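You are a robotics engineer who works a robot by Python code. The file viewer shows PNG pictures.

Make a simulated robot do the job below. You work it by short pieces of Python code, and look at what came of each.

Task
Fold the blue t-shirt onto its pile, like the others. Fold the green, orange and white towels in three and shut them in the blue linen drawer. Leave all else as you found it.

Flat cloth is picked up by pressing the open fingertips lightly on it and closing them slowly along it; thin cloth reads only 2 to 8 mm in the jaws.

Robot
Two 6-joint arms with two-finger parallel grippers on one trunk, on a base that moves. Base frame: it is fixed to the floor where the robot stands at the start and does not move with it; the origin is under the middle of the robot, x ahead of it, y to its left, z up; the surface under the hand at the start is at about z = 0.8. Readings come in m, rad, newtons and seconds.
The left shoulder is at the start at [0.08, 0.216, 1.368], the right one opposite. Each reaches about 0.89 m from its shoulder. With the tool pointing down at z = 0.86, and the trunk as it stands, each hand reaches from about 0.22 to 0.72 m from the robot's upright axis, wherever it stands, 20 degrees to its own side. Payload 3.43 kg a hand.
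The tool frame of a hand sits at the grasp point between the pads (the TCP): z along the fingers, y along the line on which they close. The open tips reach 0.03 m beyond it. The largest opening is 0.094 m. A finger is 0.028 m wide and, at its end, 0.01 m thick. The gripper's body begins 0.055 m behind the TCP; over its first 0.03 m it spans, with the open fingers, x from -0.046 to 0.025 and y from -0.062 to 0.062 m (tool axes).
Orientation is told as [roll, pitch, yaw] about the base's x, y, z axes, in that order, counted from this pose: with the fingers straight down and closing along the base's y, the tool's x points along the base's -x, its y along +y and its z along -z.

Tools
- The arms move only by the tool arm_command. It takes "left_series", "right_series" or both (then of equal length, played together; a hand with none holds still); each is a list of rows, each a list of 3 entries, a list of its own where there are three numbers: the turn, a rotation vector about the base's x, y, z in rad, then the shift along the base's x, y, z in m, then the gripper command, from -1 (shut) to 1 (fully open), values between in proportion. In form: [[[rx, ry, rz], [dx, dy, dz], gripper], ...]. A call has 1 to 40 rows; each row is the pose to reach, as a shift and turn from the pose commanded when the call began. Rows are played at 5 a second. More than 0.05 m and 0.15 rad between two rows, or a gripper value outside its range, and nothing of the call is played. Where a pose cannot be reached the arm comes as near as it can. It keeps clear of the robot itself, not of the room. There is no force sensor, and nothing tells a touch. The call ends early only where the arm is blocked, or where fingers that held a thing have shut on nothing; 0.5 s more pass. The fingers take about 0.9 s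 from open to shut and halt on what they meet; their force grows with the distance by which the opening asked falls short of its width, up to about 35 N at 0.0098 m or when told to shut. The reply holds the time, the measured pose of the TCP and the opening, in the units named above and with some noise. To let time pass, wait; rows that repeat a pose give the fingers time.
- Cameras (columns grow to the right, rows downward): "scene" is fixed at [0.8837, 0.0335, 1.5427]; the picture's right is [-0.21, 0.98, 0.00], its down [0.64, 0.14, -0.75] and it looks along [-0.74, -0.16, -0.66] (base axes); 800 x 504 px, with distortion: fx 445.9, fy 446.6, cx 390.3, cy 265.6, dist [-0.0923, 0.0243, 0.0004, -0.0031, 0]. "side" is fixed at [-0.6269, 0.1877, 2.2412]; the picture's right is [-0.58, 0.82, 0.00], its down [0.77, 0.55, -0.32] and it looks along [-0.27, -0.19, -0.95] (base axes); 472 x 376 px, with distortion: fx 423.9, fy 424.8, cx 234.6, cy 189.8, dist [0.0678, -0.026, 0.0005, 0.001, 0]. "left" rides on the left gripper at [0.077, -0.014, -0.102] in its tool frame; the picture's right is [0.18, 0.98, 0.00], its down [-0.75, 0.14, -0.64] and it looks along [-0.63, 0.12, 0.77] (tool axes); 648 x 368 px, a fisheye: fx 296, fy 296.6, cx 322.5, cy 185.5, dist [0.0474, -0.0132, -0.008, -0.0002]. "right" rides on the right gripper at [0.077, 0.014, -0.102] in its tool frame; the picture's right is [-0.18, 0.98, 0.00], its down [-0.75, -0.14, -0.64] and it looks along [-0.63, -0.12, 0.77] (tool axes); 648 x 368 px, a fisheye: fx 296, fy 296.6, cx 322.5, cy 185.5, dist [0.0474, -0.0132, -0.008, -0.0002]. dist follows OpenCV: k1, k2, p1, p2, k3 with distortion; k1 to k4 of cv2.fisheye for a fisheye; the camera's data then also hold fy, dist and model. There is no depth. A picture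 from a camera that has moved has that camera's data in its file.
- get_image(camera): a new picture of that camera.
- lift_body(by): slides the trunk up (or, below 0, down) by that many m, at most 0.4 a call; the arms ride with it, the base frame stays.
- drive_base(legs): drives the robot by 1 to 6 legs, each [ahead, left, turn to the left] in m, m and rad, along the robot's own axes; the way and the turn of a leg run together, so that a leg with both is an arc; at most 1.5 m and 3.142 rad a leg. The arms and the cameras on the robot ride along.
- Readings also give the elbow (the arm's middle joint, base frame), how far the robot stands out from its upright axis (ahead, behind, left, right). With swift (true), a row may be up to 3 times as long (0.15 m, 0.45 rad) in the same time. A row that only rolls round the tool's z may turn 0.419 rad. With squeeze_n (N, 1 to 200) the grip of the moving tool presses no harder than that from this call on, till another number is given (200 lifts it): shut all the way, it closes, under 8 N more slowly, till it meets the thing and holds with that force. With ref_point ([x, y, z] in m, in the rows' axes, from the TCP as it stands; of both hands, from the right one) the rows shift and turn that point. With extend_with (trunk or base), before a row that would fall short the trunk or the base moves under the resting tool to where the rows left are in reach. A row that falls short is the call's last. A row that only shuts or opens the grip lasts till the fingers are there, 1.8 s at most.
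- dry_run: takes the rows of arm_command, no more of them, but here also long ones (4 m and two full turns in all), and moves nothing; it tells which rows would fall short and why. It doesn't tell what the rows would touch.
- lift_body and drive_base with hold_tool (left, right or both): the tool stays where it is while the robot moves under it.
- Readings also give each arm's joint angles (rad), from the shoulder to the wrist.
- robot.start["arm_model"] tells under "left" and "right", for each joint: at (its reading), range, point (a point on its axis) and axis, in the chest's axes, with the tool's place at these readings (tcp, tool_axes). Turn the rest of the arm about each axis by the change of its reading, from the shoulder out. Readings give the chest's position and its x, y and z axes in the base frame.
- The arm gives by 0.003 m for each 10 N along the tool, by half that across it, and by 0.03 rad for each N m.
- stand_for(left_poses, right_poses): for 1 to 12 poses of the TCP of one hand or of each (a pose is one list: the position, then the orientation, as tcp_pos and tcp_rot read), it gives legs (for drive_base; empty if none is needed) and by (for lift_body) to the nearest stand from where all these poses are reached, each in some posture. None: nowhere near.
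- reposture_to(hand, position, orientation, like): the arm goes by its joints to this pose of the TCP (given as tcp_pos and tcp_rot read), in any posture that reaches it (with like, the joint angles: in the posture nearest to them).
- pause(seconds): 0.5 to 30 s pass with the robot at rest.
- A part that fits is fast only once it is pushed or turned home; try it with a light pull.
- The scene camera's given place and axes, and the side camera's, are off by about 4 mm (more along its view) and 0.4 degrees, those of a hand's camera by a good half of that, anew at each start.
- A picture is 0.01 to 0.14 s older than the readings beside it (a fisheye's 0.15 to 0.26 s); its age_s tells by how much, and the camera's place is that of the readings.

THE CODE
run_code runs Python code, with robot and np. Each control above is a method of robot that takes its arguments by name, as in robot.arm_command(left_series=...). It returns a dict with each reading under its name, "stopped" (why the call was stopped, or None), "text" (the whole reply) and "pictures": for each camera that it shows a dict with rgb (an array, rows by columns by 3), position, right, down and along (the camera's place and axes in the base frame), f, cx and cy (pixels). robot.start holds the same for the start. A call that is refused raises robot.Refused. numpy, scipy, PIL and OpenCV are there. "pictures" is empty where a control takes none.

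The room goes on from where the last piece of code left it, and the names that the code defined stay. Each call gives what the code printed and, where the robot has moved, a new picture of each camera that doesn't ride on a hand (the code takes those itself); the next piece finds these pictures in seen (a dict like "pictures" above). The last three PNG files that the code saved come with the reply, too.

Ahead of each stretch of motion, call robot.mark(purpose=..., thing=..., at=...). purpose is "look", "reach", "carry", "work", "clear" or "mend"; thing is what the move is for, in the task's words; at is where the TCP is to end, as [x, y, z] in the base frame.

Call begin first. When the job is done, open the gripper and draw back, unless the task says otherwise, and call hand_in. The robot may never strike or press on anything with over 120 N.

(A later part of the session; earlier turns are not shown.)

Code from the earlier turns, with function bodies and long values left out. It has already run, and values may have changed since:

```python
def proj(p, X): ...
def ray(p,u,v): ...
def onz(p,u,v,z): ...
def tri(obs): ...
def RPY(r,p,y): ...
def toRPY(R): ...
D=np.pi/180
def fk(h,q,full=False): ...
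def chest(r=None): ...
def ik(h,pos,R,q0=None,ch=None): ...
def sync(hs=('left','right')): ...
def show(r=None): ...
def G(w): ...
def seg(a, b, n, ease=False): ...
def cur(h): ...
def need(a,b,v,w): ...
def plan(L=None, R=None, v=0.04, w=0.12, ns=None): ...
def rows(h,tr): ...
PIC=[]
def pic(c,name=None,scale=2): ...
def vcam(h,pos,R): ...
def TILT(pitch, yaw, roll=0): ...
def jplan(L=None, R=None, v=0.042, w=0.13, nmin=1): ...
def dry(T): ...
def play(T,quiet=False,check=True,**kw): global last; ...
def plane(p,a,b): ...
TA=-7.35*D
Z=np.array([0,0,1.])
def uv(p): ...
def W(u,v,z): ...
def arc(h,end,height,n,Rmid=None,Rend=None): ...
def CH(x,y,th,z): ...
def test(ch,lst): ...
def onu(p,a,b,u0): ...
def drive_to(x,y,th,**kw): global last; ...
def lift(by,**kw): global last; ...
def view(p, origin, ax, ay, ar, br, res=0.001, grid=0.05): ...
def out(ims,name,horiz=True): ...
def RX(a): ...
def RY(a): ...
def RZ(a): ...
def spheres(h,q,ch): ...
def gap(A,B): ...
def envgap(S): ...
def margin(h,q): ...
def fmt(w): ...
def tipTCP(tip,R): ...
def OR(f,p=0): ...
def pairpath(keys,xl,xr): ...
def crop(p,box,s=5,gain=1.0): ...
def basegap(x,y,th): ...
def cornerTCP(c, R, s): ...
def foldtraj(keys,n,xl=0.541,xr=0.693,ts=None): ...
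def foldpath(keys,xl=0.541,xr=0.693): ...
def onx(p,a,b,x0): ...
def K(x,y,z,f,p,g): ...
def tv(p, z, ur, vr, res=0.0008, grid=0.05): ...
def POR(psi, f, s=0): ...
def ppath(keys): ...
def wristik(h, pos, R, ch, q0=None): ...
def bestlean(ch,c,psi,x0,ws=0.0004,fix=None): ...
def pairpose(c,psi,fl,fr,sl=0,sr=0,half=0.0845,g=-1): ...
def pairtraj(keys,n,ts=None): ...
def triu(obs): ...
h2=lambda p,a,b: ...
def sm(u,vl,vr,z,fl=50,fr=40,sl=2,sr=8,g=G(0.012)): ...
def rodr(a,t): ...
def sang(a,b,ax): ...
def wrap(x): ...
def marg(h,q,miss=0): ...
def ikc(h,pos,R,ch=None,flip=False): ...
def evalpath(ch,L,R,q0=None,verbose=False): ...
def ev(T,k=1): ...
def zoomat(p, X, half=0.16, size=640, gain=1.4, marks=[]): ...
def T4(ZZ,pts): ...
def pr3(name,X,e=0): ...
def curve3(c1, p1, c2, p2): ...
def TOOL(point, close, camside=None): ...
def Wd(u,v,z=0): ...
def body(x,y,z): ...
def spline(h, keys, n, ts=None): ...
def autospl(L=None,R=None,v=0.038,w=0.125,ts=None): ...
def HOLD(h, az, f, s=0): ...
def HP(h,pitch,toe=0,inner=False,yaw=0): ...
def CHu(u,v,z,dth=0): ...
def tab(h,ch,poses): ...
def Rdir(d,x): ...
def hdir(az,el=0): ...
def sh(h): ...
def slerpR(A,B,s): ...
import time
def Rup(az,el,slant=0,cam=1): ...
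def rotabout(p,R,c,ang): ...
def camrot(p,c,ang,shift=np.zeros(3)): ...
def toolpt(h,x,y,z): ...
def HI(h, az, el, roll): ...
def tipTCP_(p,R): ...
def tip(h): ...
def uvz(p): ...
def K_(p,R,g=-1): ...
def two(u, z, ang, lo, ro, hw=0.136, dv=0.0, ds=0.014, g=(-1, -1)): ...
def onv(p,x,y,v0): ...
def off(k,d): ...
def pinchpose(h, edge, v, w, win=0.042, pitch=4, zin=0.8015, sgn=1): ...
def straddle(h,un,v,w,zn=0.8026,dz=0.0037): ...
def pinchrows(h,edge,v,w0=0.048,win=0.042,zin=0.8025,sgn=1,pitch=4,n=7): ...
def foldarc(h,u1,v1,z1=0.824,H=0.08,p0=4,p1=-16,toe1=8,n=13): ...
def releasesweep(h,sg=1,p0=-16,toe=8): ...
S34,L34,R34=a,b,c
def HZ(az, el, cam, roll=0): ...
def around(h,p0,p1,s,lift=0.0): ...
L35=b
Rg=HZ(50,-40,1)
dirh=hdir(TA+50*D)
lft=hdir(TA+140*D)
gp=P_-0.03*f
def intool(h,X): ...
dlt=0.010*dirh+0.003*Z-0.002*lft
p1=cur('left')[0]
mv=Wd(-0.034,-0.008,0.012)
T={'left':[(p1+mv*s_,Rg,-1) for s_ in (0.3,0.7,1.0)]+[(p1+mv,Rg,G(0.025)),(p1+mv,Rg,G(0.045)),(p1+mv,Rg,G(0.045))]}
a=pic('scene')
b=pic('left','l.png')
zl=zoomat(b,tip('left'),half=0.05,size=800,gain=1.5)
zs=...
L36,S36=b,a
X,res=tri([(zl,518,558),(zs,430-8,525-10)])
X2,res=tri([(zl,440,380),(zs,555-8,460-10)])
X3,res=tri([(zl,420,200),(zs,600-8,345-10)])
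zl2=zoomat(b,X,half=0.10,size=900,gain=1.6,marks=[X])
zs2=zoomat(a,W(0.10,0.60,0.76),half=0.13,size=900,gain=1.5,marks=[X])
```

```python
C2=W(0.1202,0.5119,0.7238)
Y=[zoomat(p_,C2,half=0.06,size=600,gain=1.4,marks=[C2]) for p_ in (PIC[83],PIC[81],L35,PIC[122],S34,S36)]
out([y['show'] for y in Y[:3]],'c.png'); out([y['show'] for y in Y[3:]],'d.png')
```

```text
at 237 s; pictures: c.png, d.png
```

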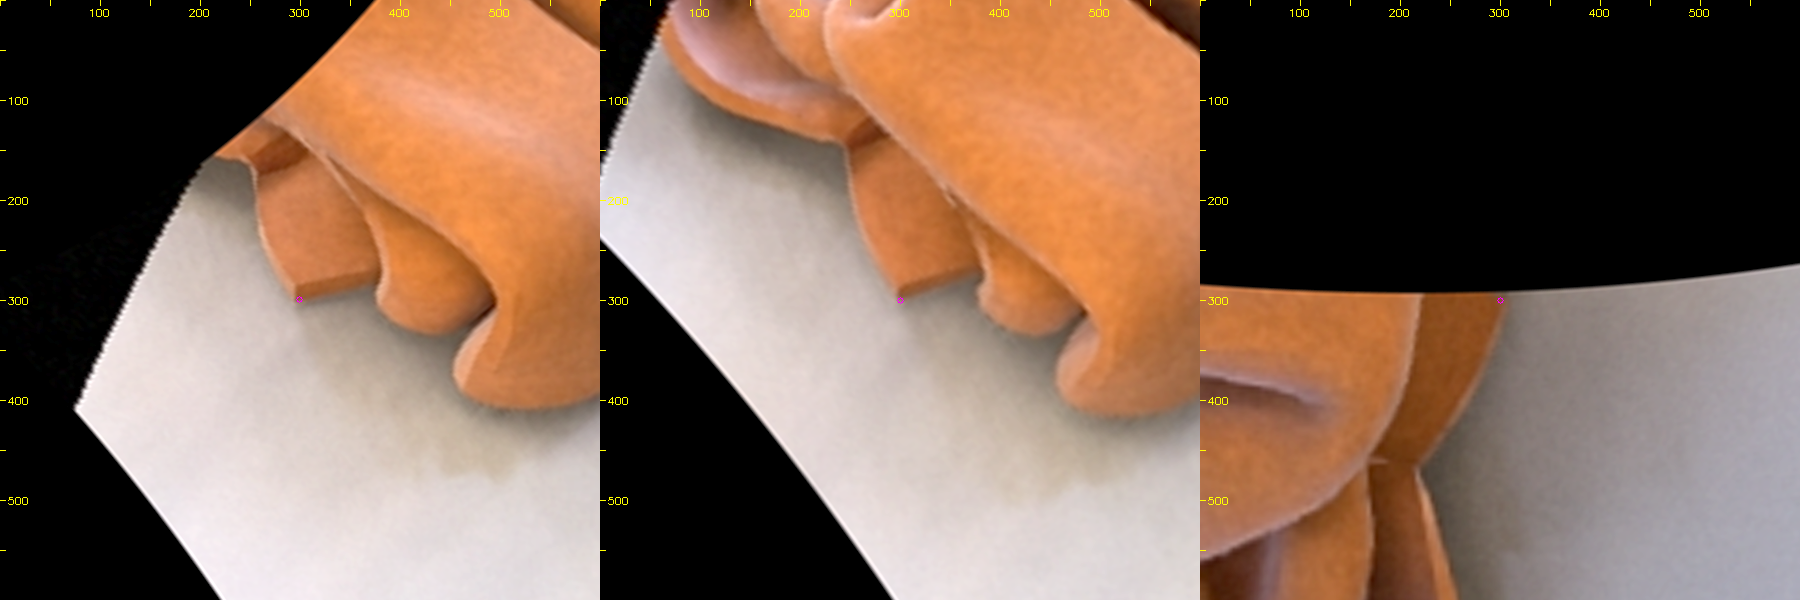

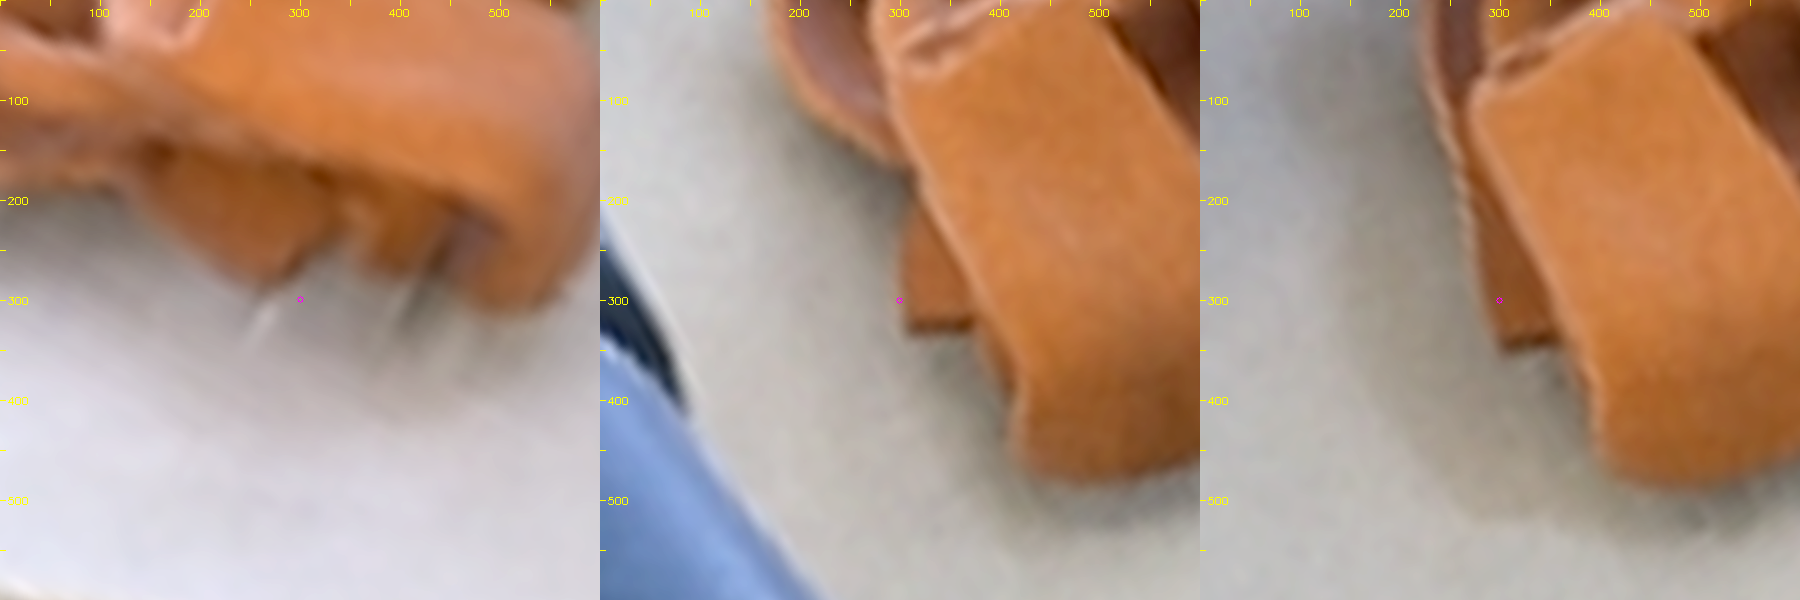

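```python
C1=X.copy()
Rg=HZ(48,-68,1); f=Rg[:,2]; dirh=hdir(TA+48*D); nn=-Rg[:,1] if Rg[2,1]<0 else Rg[:,1]
print(nn)
Po=C1-0.005*dirh; Po[2]=0.760
def fromouter(Po,w,R=None): return Po+nn*w/2-0.03*f
g0=fromouter(Po,0.045); tab('left',chest(),[('g',g0,Rg),('h',g0+0.025*Z,Rg)])
T=plan(L=[(g0+0.028*Z,Rg,G(0.045))],v=0.02,w=0.13); print(ev(T))
robot.mark(purpose='reach',thing='corner of the orange towel',at=g0.tolist())
play(T); time.sleep(0.2)
a=pic('scene'); b=pic('left','l.png')
zlo=zoomat(L36,C1+0.02*dirh,half=0.05,size=800,gain=1.6,marks=[C1]); zl=zoomat(b,C1+0.02*dirh,half=0.05,size=800,gain=1.6,marks=[C1])
out([zlo['show'],zl['show']],'c.png')
```

```text
[0.70345727 0.60400146 0.37460659]
  g        [ 1.55  0.63  0.    0.37  0.37 -0.74  0.63] miss 0.000 marg 0.02 env 0.037 cart | flip [-2.77  0.74 -2.51] 0.02
  h        [ 1.55  0.51  0.    0.69  0.31 -0.93  0.72] miss 0.000 marg 0.32 env 0.062 cart | flip [-2.83  0.93 -2.43] 0.03
4 rows err 0.000 marg 0.18 gap 0.318 env 0.030 cart
t 238.6 stopped None base [-0.1052, -0.1222, -0.126] chest z 1.4579
  left [0.137, 0.6167, 0.8237] [-21.9   0.2 130.8] w 0.0456 q [1.546, 0.511, 0.0, 0.7, 0.307, -0.939, 0.723] err [ 0.1  0.9 -0.5]
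  right [0.4785, -0.2677, 0.9282] [  5.9   8.  -96.2] w 0.0449 q [-0.239, 0.461, 0.0, 1.166, 0.113, -1.494, 1.791] err [ 0.7  0.9 -0.3]
at 239 s; pictures: scene, side, l.png, c.png
```

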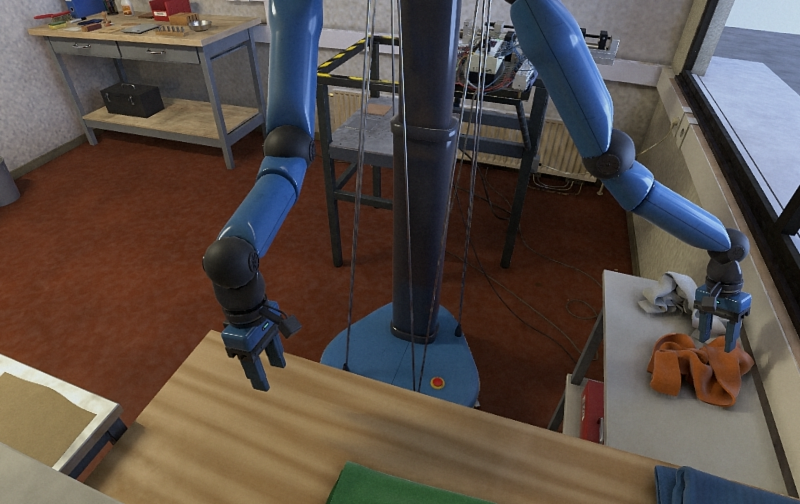

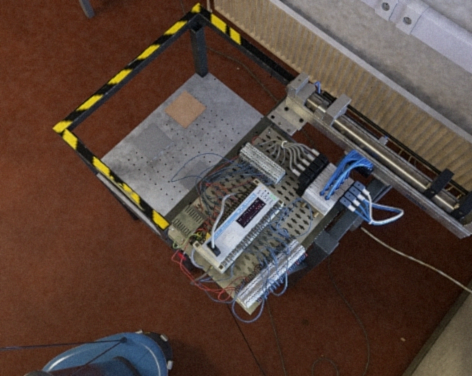

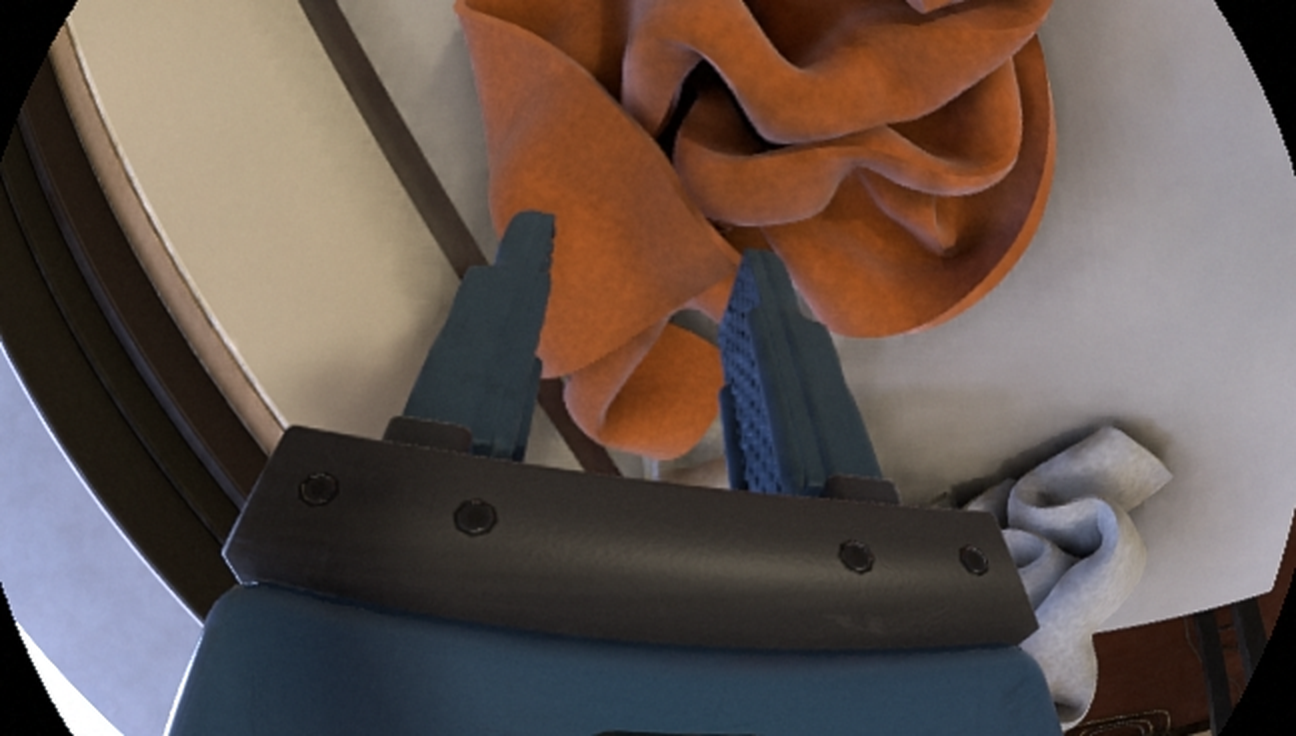

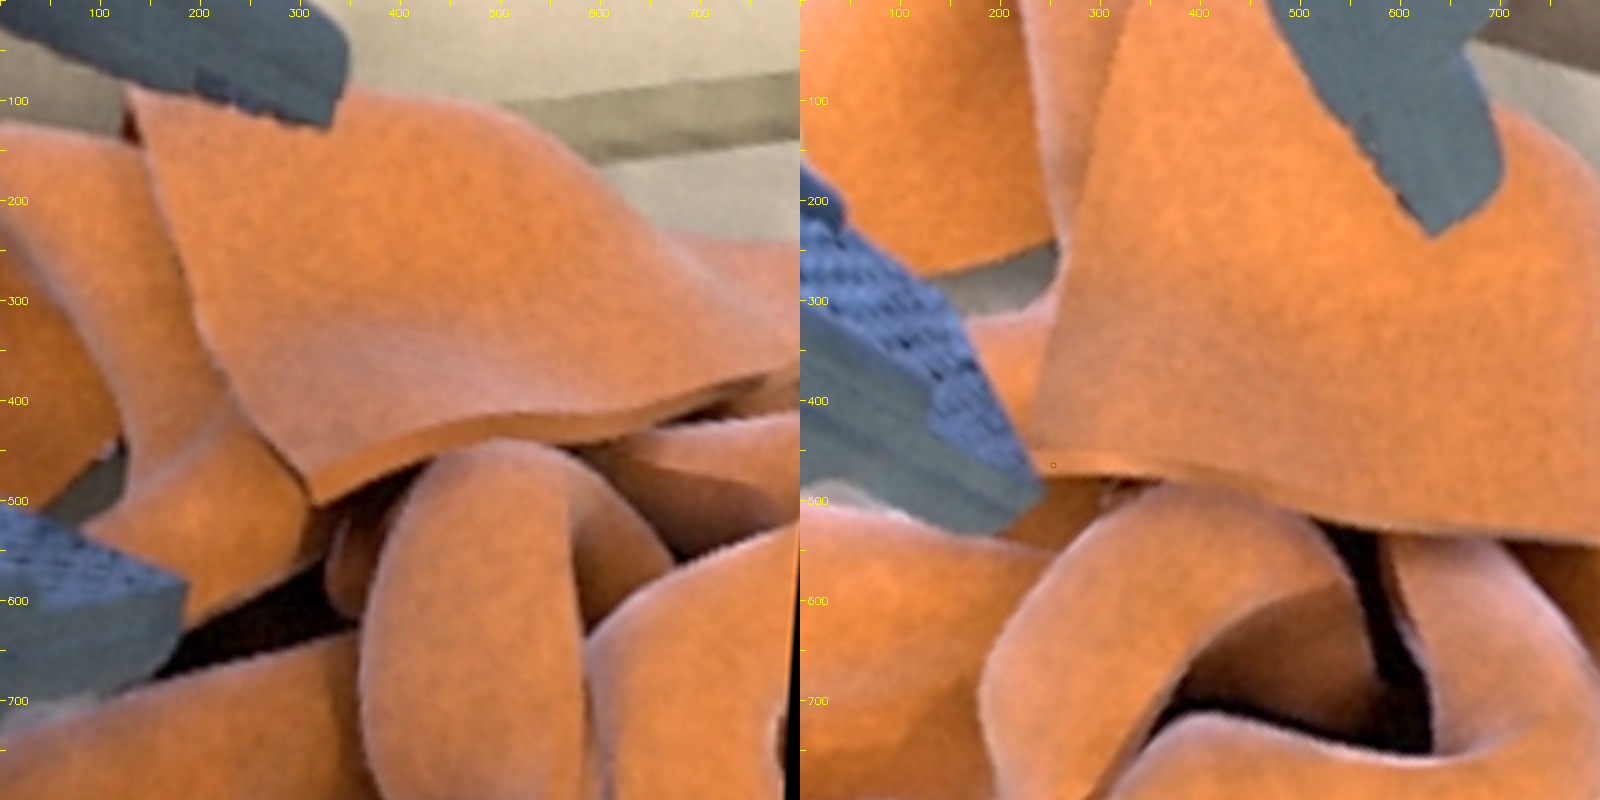

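```python
def curvematch(pA,EA,pB,EB,t=(0.08,0.35)):
    EB=np.array(EB,float); dense=np.concatenate([np.linspace(EB[i],EB[i+1],40) for i in range(len(EB)-1)])
    o=np.array(pA['position']); res=[]
    for e in EA:
        d=ray(pA,*e); ts=np.linspace(*t,400); P3=o+ts[:,None]*d
        pp=np.array([np.ravel(proj(pB,x)) for x in P3]); dd=np.linalg.norm(pp[:,None]-dense[None],axis=2).min(1); i=dd.argmin()
        res.append((P3[i],dd[i]))
    return res
print('corner',triu([(zlo,316,492),(zl,231,460)]))
for X_,e in curvematch(zlo,[(275,440),(240,398),(195,300),(150,170)],zl,[(231,460),(250,350),(275,230),(300,110),(330,0)]): print('Ev',uvz(X_),round(e,1))
for X_,e in curvematch(zlo,[(400,447),(500,415),(620,410),(720,385)],zl,[(231,458),(350,452),(450,468),(550,508),(700,525),(800,535)]): print('Eu',uvz(X_),round(e,1))
print('small leaf',triu([(zlo,130,497),(zl,255,295)]))
print('blob',triu([(zlo,568,495),(zl,535,585)]))
```

```text
corner (array([0.0532, 0.6218, 0.7742]), array([-4.9, -3.5,  2.6,  5.1]))
Ev [0.05  0.63  0.774] 0.7
Ev [0.048 0.64  0.773] 1.2
Ev [0.044 0.656 0.776] 0.5
Ev [0.041 0.677 0.783] 0.7
Eu [0.065 0.631 0.77 ] 0.6
Eu [0.078 0.632 0.771] 1.2
Eu [0.095 0.636 0.765] 1.3
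Eu [0.112 0.642 0.761] 0.9
small leaf (array([0.031 , 0.6692, 0.7299]), array([-1.9, -1.4,  1.1,  1.9]))
blob (array([0.0887, 0.6287, 0.7566]), array([ 14.2,   8.1,  -8.1, -14.5]))
at 239 s; pictures: none, as the robot has not moved
```

```python
C1=W(0.0532,0.622,0.773)
Rg=HZ(54,-58,1); f=Rg[:,2]; dirh=hdir(TA+54*D); lft=hdir(TA+144*D)
P_=C1+0.027*dirh+0.009*lft; P_[2]=0.769; gp=P_-0.03*f
tab('left',chest(),[('g',gp,Rg)])
T=autospl(L=[(gp-0.024*f-0.003*dirh,Rg,G(0.058)),(gp,Rg,G(0.058))],v=0.014,w=0.1); print(ev(T)); print(dry(T))
robot.mark(purpose='reach',thing='corner of the orange towel',at=gp.tolist())
play(T); time.sleep(0.2)
a=pic('scene'); b=pic('left','l.png')
zl=zoomat(b,C1,half=0.05,size=800,gain=1.5,marks=[C1]); zs=zoomat(a,C1,half=0.08,size=800,gain=1.5,marks=[C1])
out([zl['show'],zs['show']],'c.png')
```

```text
g        [ 1.58  0.54  0.    0.47  0.56 -0.63  0.54] miss 0.000 marg 0.12 env 0.023 cart | flip [-2.58  0.63 -2.6 ] 0.12
4 rows err 0.000 marg 0.12 gap 0.318 env 0.023 cart
every row is in reach
t 240.5 stopped None base [-0.1052, -0.1222, -0.126] chest z 1.4579
  left [0.1342, 0.6252, 0.7937] [-3.180e+01  1.000e-01  1.364e+02] w 0.0573 q [1.58, 0.56, 0.0, 0.442, 0.571, -0.62, 0.529] err [ 0.8  0.9 -0.7]
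  right [0.4787, -0.2675, 0.9281] [  5.9   8.  -96.2] w 0.0449 q [-0.239, 0.461, 0.0, 1.166, 0.113, -1.494, 1.791] err [ 0.9  1.1 -0.4]
at 241 s; pictures: scene, side, l.png, c.png
```

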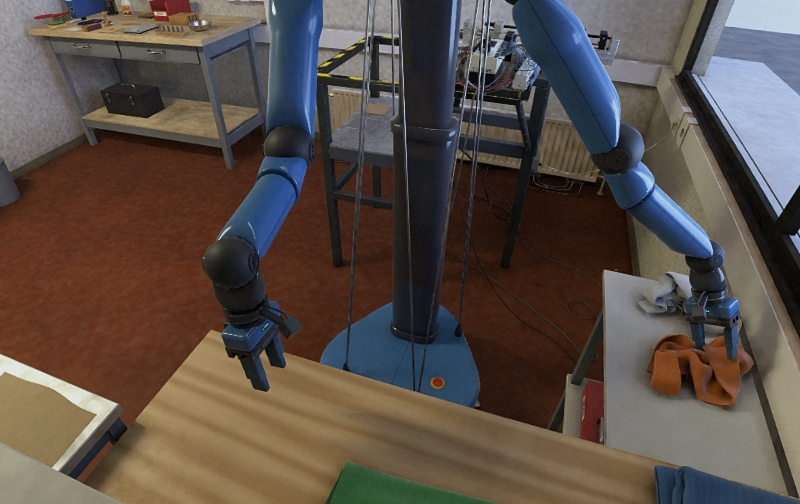

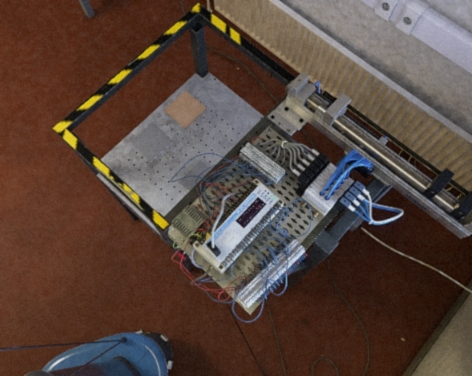

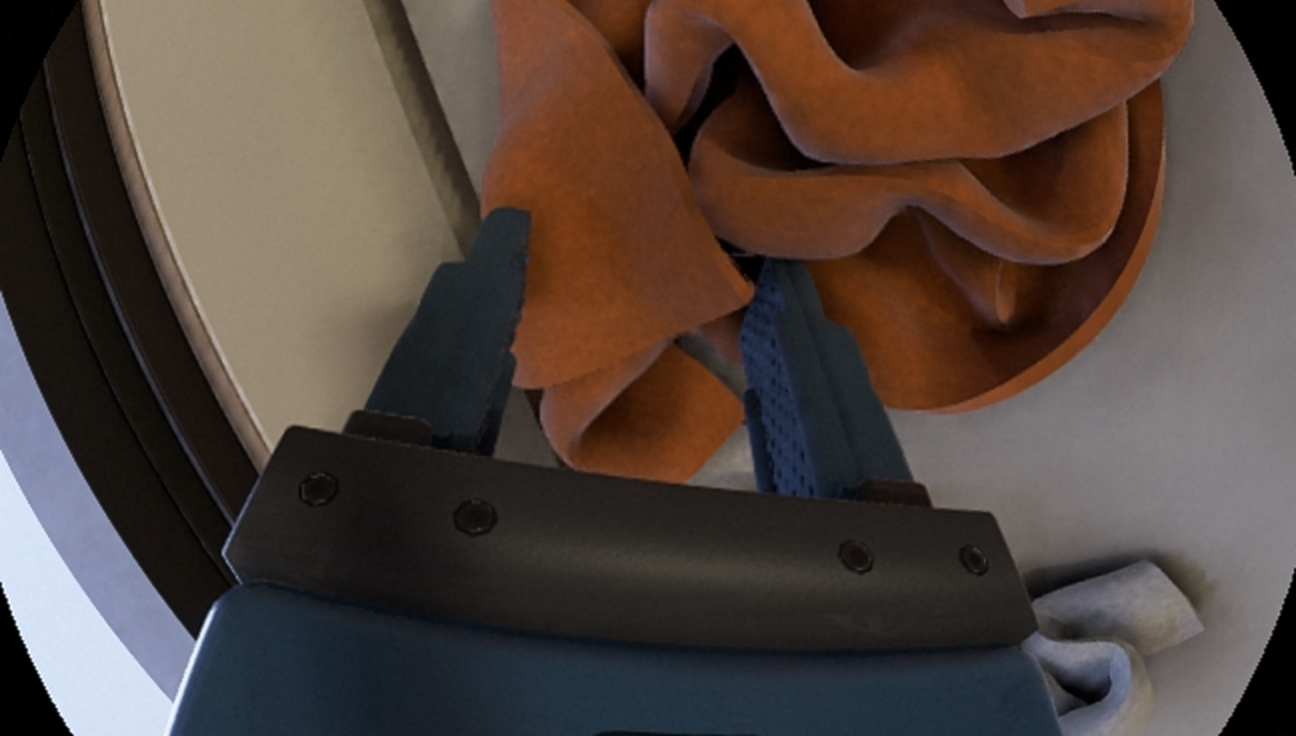

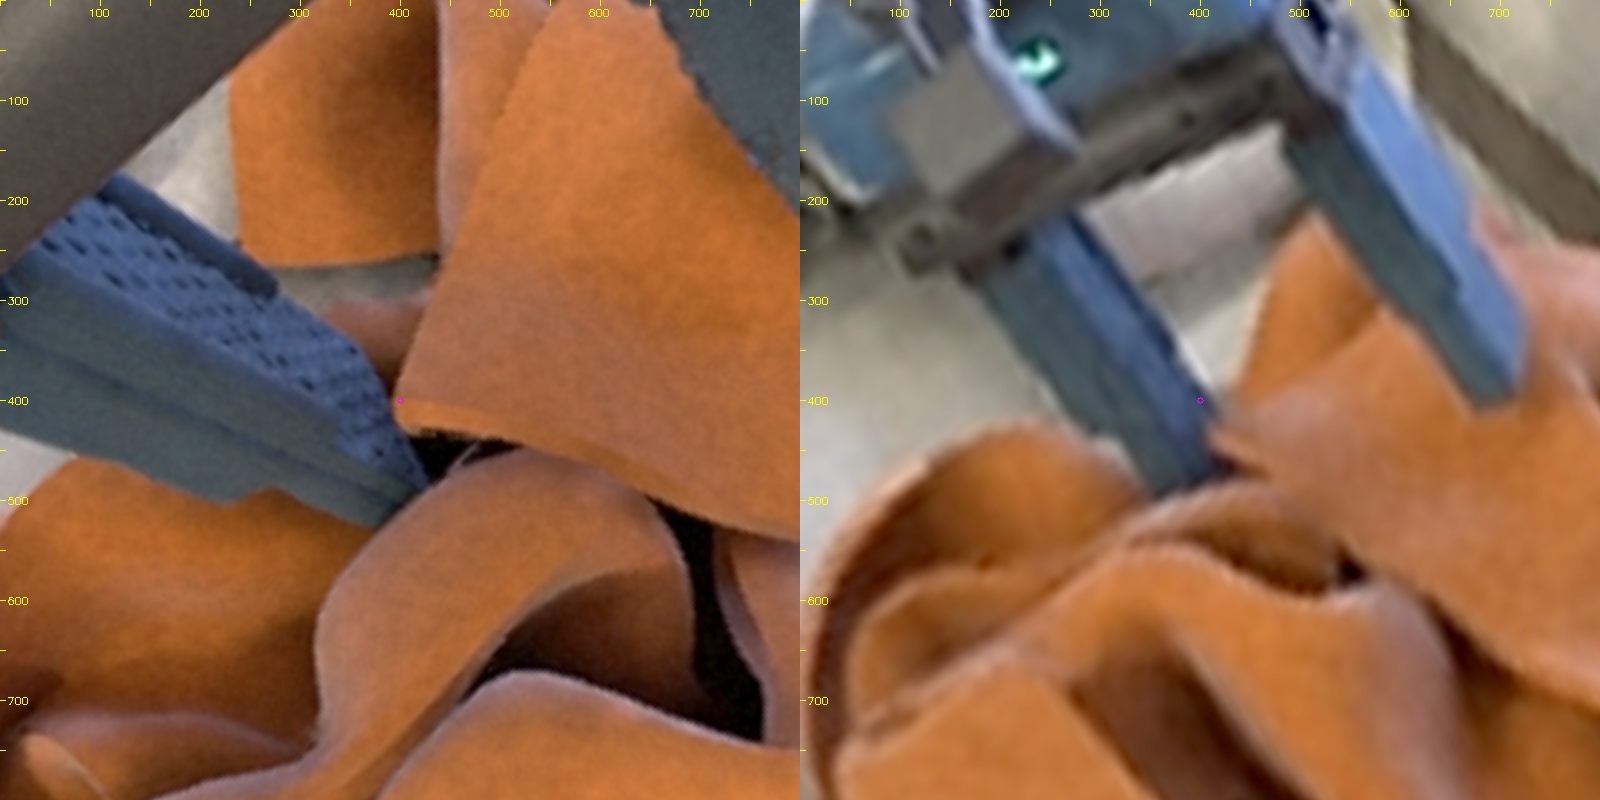

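```python
nn=-Rg[:,1] if Rg[2,1]<0 else Rg[:,1]
dlt=-0.004*nn+0.002*lft
T={'left':[(gp+dlt*s_,Rg,g_) for s_,g_ in [(0.3,G(0.047)),(0.7,G(0.036)),(1,G(0.025)),(1,G(0.014)),(1,G(0.005)),(1,-1),(1,-1)]]}
robot.mark(purpose='reach',thing='corner of the orange towel',at=(gp+dlt).tolist())
play(T); time.sleep(0.2)
a=pic('scene'); b=pic('left','l.png')
zl=zoomat(b,tip('left'),half=0.05,size=800,gain=1.5); zs=zoomat(a,tip('left'),half=0.08,size=800,gain=1.5)
out([zl['show'],zs['show']],'c.png')
```

```text
t 247.8 stopped None base [-0.1052, -0.1222, -0.126] chest z 1.4579
  left [0.131, 0.6232, 0.7913] [-3.180e+01  1.000e-01  1.368e+02] w 0.0027 q [1.585, 0.553, 0.0, 0.443, 0.574, -0.616, 0.525] err [ 1.4 -0.  -1. ]
  right [0.4788, -0.2676, 0.928] [  5.9   8.  -96.2] w 0.0449 q [-0.239, 0.461, 0.0, 1.166, 0.113, -1.494, 1.791] err [ 1.   1.  -0.5]
at 248 s; pictures: scene, side, l.png, c.png
```

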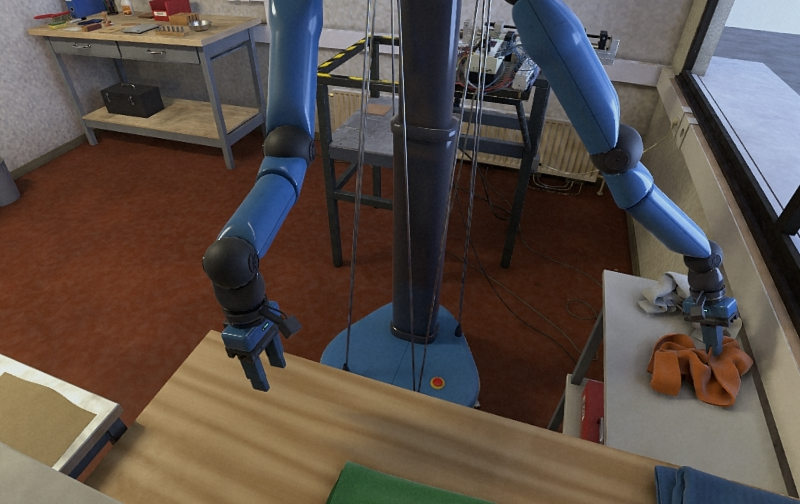

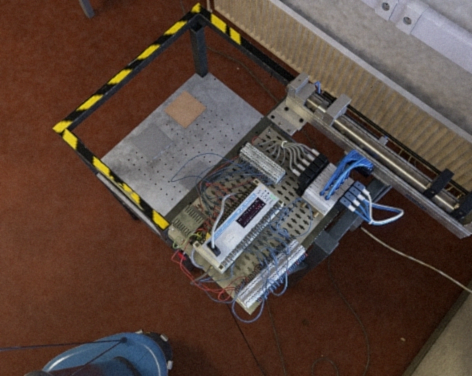

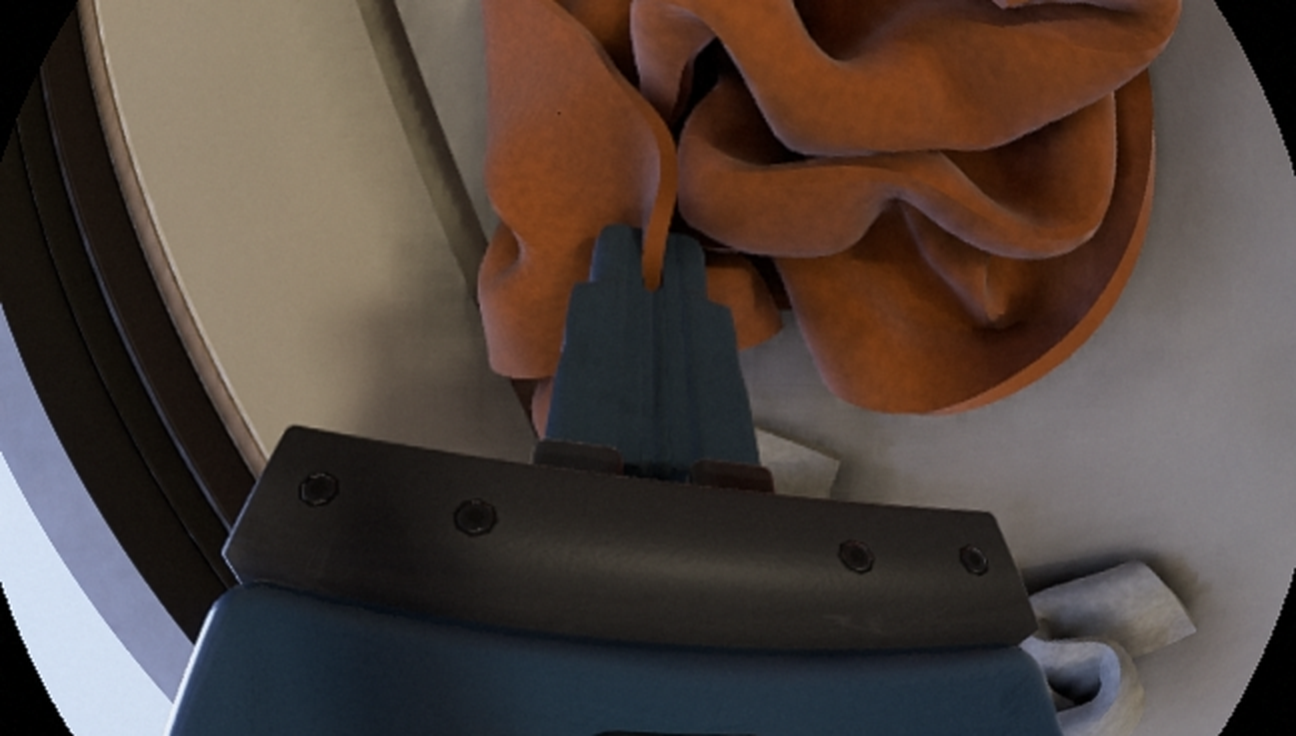

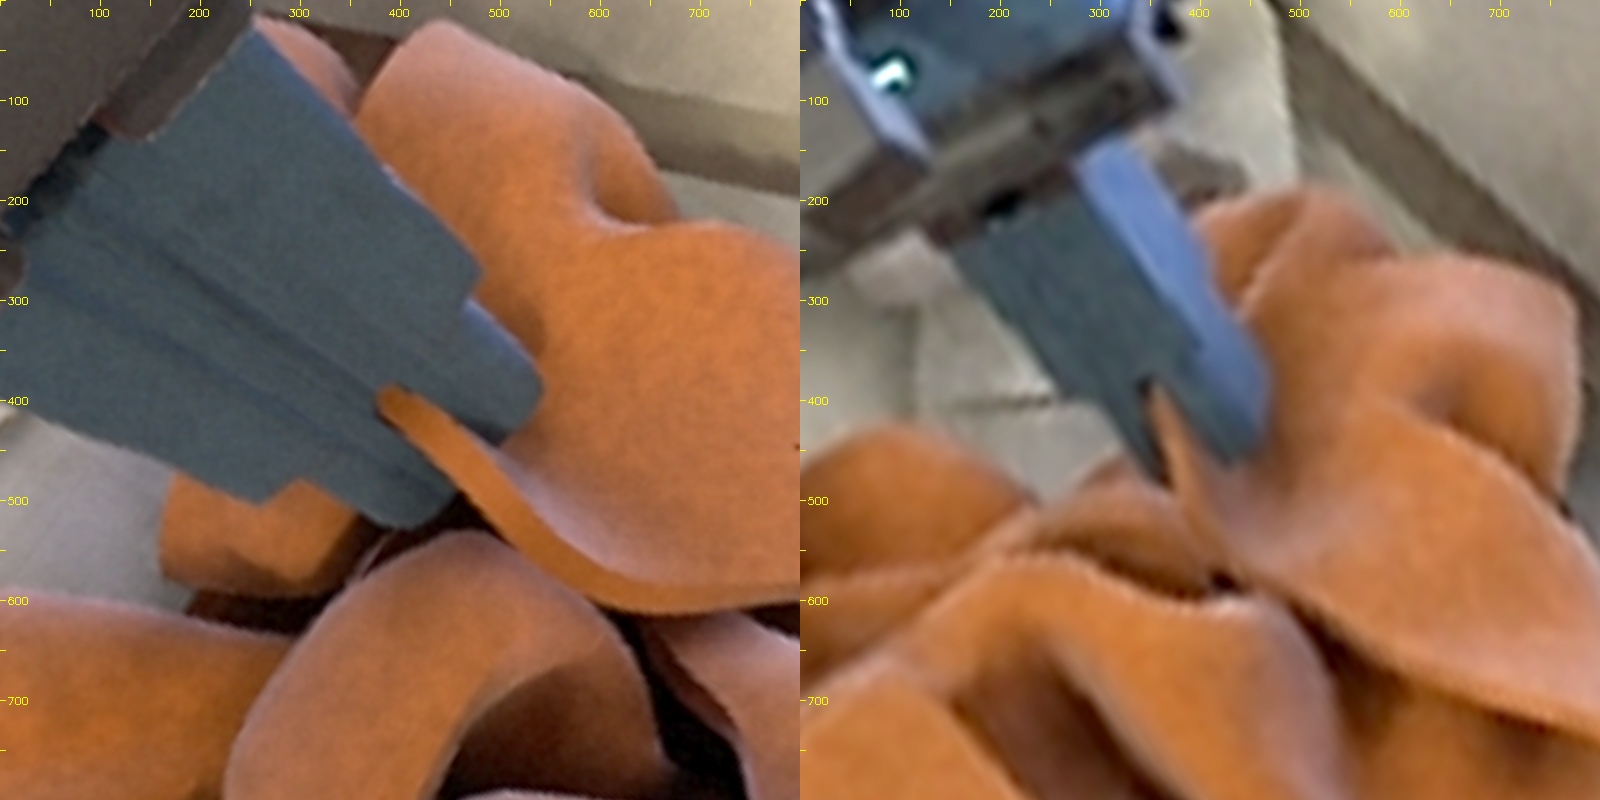

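```python
show()
print(uvz(tip('left')),uvz(sh('left')))
kl=[K_(W(0.085,0.625,0.90),HZ(56,-52,1)),K_(W(0.125,0.605,1.10),HZ(58,-32,1)),K_(W(0.165,0.58,1.28),HZ(55,-12,1)),K_(W(0.22,0.545,1.39),HZ(48,-3,1))]
T=autospl(L=kl,v=0.042); print(ev(T)); print(dry(T))
for p_,R_,g_ in T['left'][::2]: print(uvz(p_),np.round(ikc('left',p_,R_)[0],2))
```

```text
t 247.8 stopped None base [-0.1052, -0.1222, -0.126] chest z 1.4579
  left [0.131, 0.6232, 0.7913] [-3.180e+01  1.000e-01  1.368e+02] w 0.0027 q [1.585, 0.553, 0.0, 0.443, 0.574, -0.616, 0.525] err [ 1.4 -0.  -1. ]
  right [0.4788, -0.2676, 0.928] [  5.9   8.  -96.2] w 0.0449 q [-0.239, 0.461, 0.0, 1.166, 0.113, -1.494, 1.791] err [ 1.   1.  -0.5]
[0.058 0.648 0.767] [-0.009  0.079  1.458]
16 rows err 0.000 marg 0.12 gap 0.318 env 0.057 cart
every row is in reach
[0.056 0.627 0.83 ] [ 1.58  0.36  0.    0.9   0.46 -0.82  0.71]
[0.071 0.612 0.907] [ 1.55  0.22  0.    1.34  0.39 -1.02  0.88]
[0.086 0.601 0.983] [ 1.53  0.13  0.    1.64  0.41 -1.11  0.97]
[0.101 0.591 1.06 ] [ 1.52  0.09  0.    1.87  0.43 -1.15  1.05]
[0.116 0.58  1.137] [ 1.49  0.07  0.    2.06  0.45 -1.17  1.13]
[0.13  0.569 1.215] [ 1.48  0.1   0.    2.21  0.5  -1.19  1.19]
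[0.149 0.555 1.289] [ 1.44  0.15  0.    2.33  0.51 -1.18  1.26]
[0.18  0.535 1.359] [ 1.38  0.25  0.    2.41  0.53 -1.25  1.34]
at 248 s; pictures: scene, side
```

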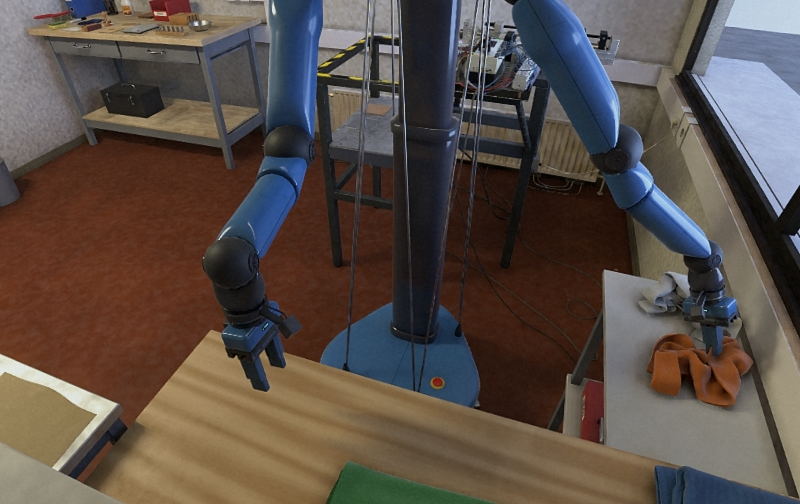

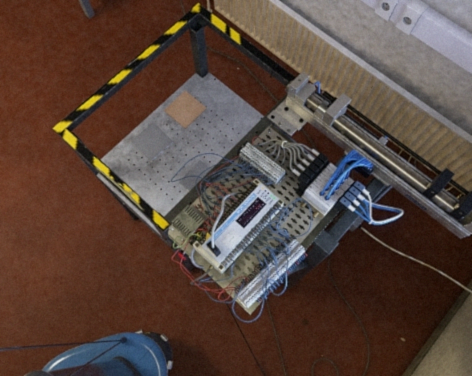

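```python
robot.mark(purpose='carry',thing='orange towel',at=kl[-1][0].tolist())
play(T); time.sleep(0.3)
a=pic('scene','s.png'); b=pic('left','l.png')
```

```text
t 251.8 stopped None base [-0.1052, -0.1222, -0.126] chest z 1.4579
  left [0.266, 0.493, 1.3903] [-8.700e+01  1.000e-01  1.305e+02] w 0.0027 q [1.333, 0.304, 0.0, 2.44, 0.517, -1.274, 1.379] err [ 0.8  0.1 -1.3]
  right [0.4787, -0.2676, 0.9281] [  5.9   8.  -96.2] w 0.0449 q [-0.239, 0.461, 0.0, 1.166, 0.113, -1.494, 1.791] err [ 0.9  1.  -0.4]
at 254 s; pictures: scene, side, s.png, l.png
```

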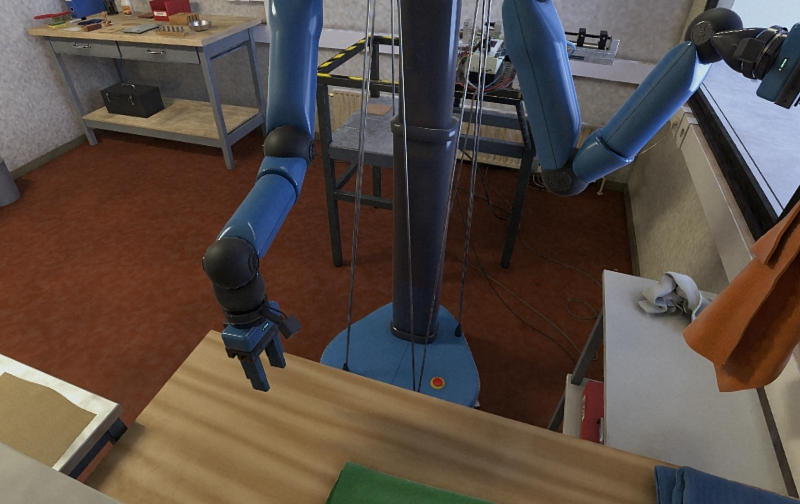

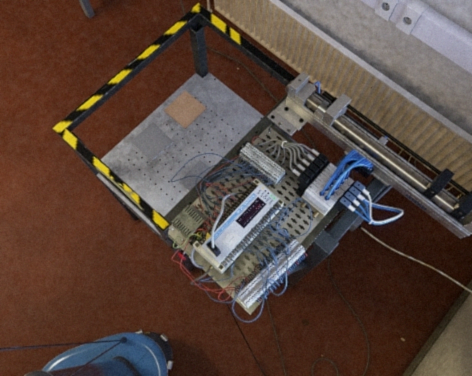

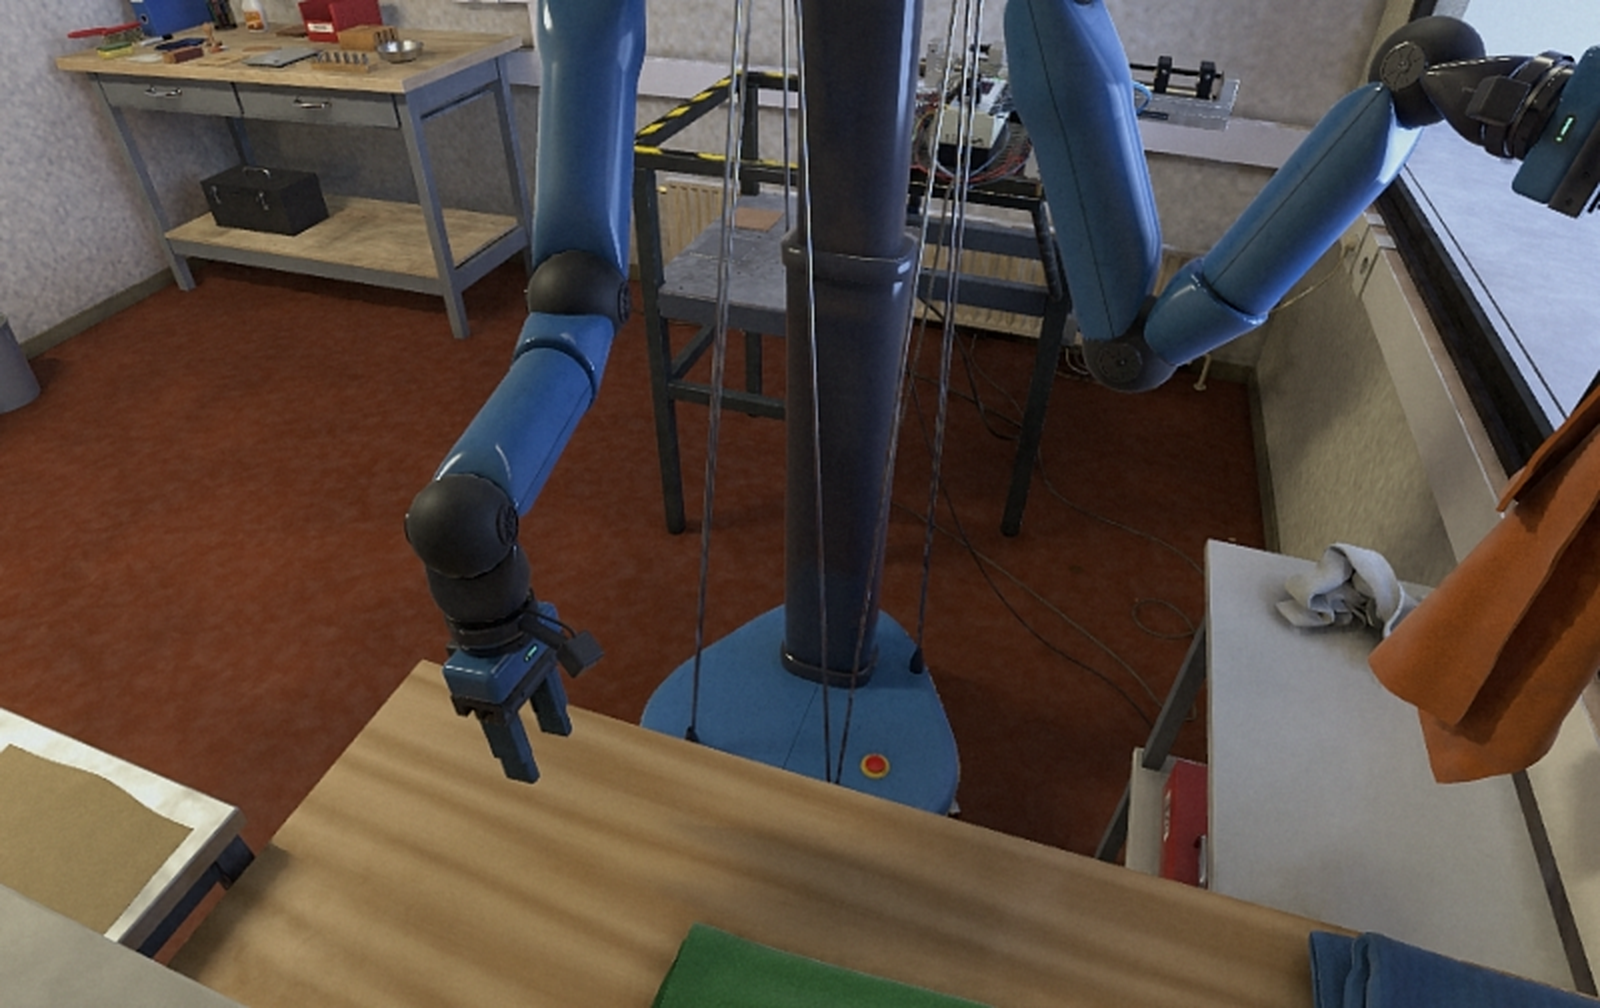

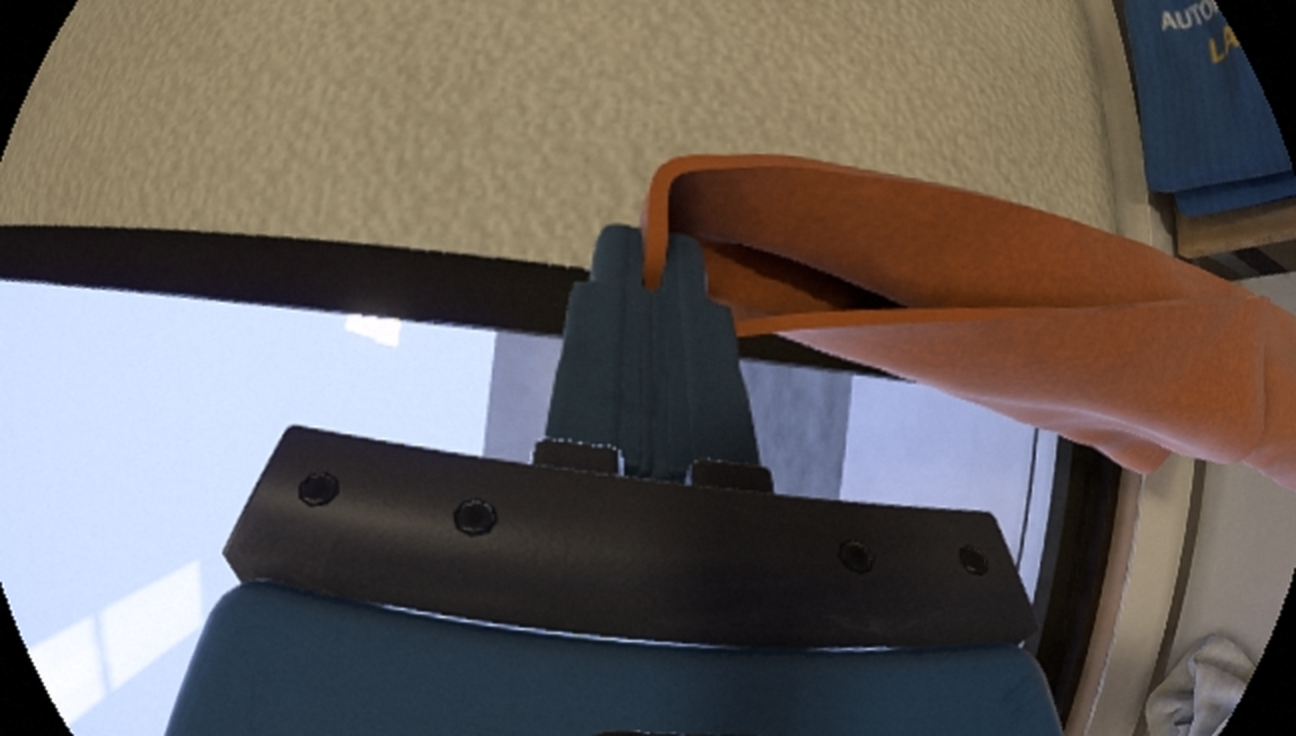

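```python
S37,L37=a,b
s0=sh('left'); kl=[]
for s in (0.25,0.5,0.75,1.0):
    an=1.333+(-0.10-1.333)*s; az=48+(-40-48)*s
    wr=s0+hdir(TA+an)*(0.30+0.015*s); wr[2]=1.402+0.018*min(1,2*s)
    R_=HZ(az,-3,1,-195*s); kl.append((wr+0.205*R_[:,2],R_,-1)); print(uvz(kl[-1][0]+0.03*R_[:,2]))
Aq=kl[-1][0]+0.035*kl[-1][1][:,2]
Rr_=HI('right',68,0,0); pr_=Aq-0.22*Rr_[:,2]+0.04*Rr_[:,0]; pr_[2]=1.11
p0,R0_,_=cur('right')
kr=[(p0+(pr_-p0)*min(1,s*1.5),slerpR(R0_,Rr_,min(1,s*1.3)),G(0.05)) for s in (0.25,0.5,0.75,1.0)]
# rotation vectors that stay continuous past half a turn
_rows0=rows
def rows(h,L):
    rw=_rows0(h,L); prev=np.zeros(3); o=[]
    for r_ in rw:
        v_=np.array(r_[0],float); n_=np.linalg.norm(v_)
        if n_>1e-6:
            alt=v_/n_*(n_-2*np.pi)
            if np.linalg.norm(alt-prev)<np.linalg.norm(v_-prev): v_=alt
        prev=v_; o.append([v_.tolist(),r_[1],r_[2]])
    return o
T=autospl(L=kl,R=kr,v=0.04,w=0.14); print(ev(T)); evalpath(chest(),T['left'][::3],T['right'][::3],verbose=True); print(dry(T))
```

```text
[0.373 0.434 1.399]
[0.476 0.274 1.408]
[0.515 0.086 1.408]
[ 0.484 -0.103  1.408]
28 rows err 0.000 marg 0.12 gap 0.319 env 0.179 table
left [0.287 0.478 1.393] [ 1.28  0.3   0.    2.44  0.52 -1.25  1.25] 0.000 0.319 wall | right [ 0.47  -0.272  0.938] [-0.22  0.39  0.    1.3   0.15 -1.5   1.73] 0.000 0.179 table | gap 0.319
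left [0.347 0.429 1.397] [ 1.12  0.3   0.    2.43  0.54 -1.23  0.88] 0.000 0.340 cart | right [ 0.446 -0.284  0.967] [-0.15  0.22  0.    1.59  0.27 -1.45  1.56] 0.000 0.196 table | gap 0.321
left [0.397 0.373 1.4  ] [ 0.98  0.34  0.    2.43  0.54 -1.3   0.53] 0.000 0.345 cart | right [ 0.422 -0.295  0.997] [-0.06  0.09  0.    1.79  0.44 -1.39  1.34] 0.000 0.211 table | gap 0.321
left [0.439 0.308 1.405] [ 0.82  0.33  0.    2.43  0.56 -1.25  0.15] 0.000 0.353 cart | right [ 0.396 -0.307  1.027] [ 0.05 -0.02  0.    1.91  0.66 -1.35  1.1 ] 0.000 0.226 table | gap 0.321
left [0.472 0.236 1.409] [ 0.67  0.36  0.    2.42  0.57 -1.29 -0.2 ] 0.000 0.363 cart | right [ 0.372 -0.319  1.056] [ 0.18 -0.08  0.    1.97  0.92 -1.36  0.83] 0.000 0.241 table | gap 0.321
left [0.485 0.162 1.409] [ 0.52  0.34  0.    2.43  0.58 -1.28 -0.57] 0.000 0.371 table | right [ 0.351 -0.329  1.082] [ 0.3  -0.11  0.    1.97  1.17 -1.42  0.57] 0.000 0.251 table | gap 0.321
left [0.493 0.084 1.409] [ 0.37  0.35  0.    2.43  0.6  -1.28 -0.94] 0.000 0.365 table | right [ 0.333 -0.338  1.104] [ 0.39 -0.11  0.    1.92  1.41 -1.53  0.36] 0.000 0.259 table | gap 0.321
left [0.494 0.007 1.409] [ 0.21  0.37  0.    2.41  0.6  -1.3  -1.31] 0.000 0.359 table | right [ 0.328 -0.34   1.11 ] [ 0.41 -0.08  0.    1.83  1.55 -1.59  0.2 ] 0.000 0.254 table | gap 0.321
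left [ 0.477 -0.068  1.409] [ 0.07  0.36  0.    2.4   0.63 -1.27 -1.69] 0.000 0.358 table | right [ 0.328 -0.34   1.11 ] [ 0.41 -0.08  0.    1.82  1.56 -1.59  0.18] 0.000 0.253 table | gap 0.321
left [ 0.447 -0.142  1.409] [-0.09  0.38  0.    2.4   0.62 -1.33 -2.04] 0.000 0.357 table | right [ 0.328 -0.34   1.11 ] [ 0.41 -0.07  0.    1.81  1.58 -1.6   0.17] 0.000 0.252 table | gap 0.320
every row is in reach
at 256 s; pictures: scene, side
```

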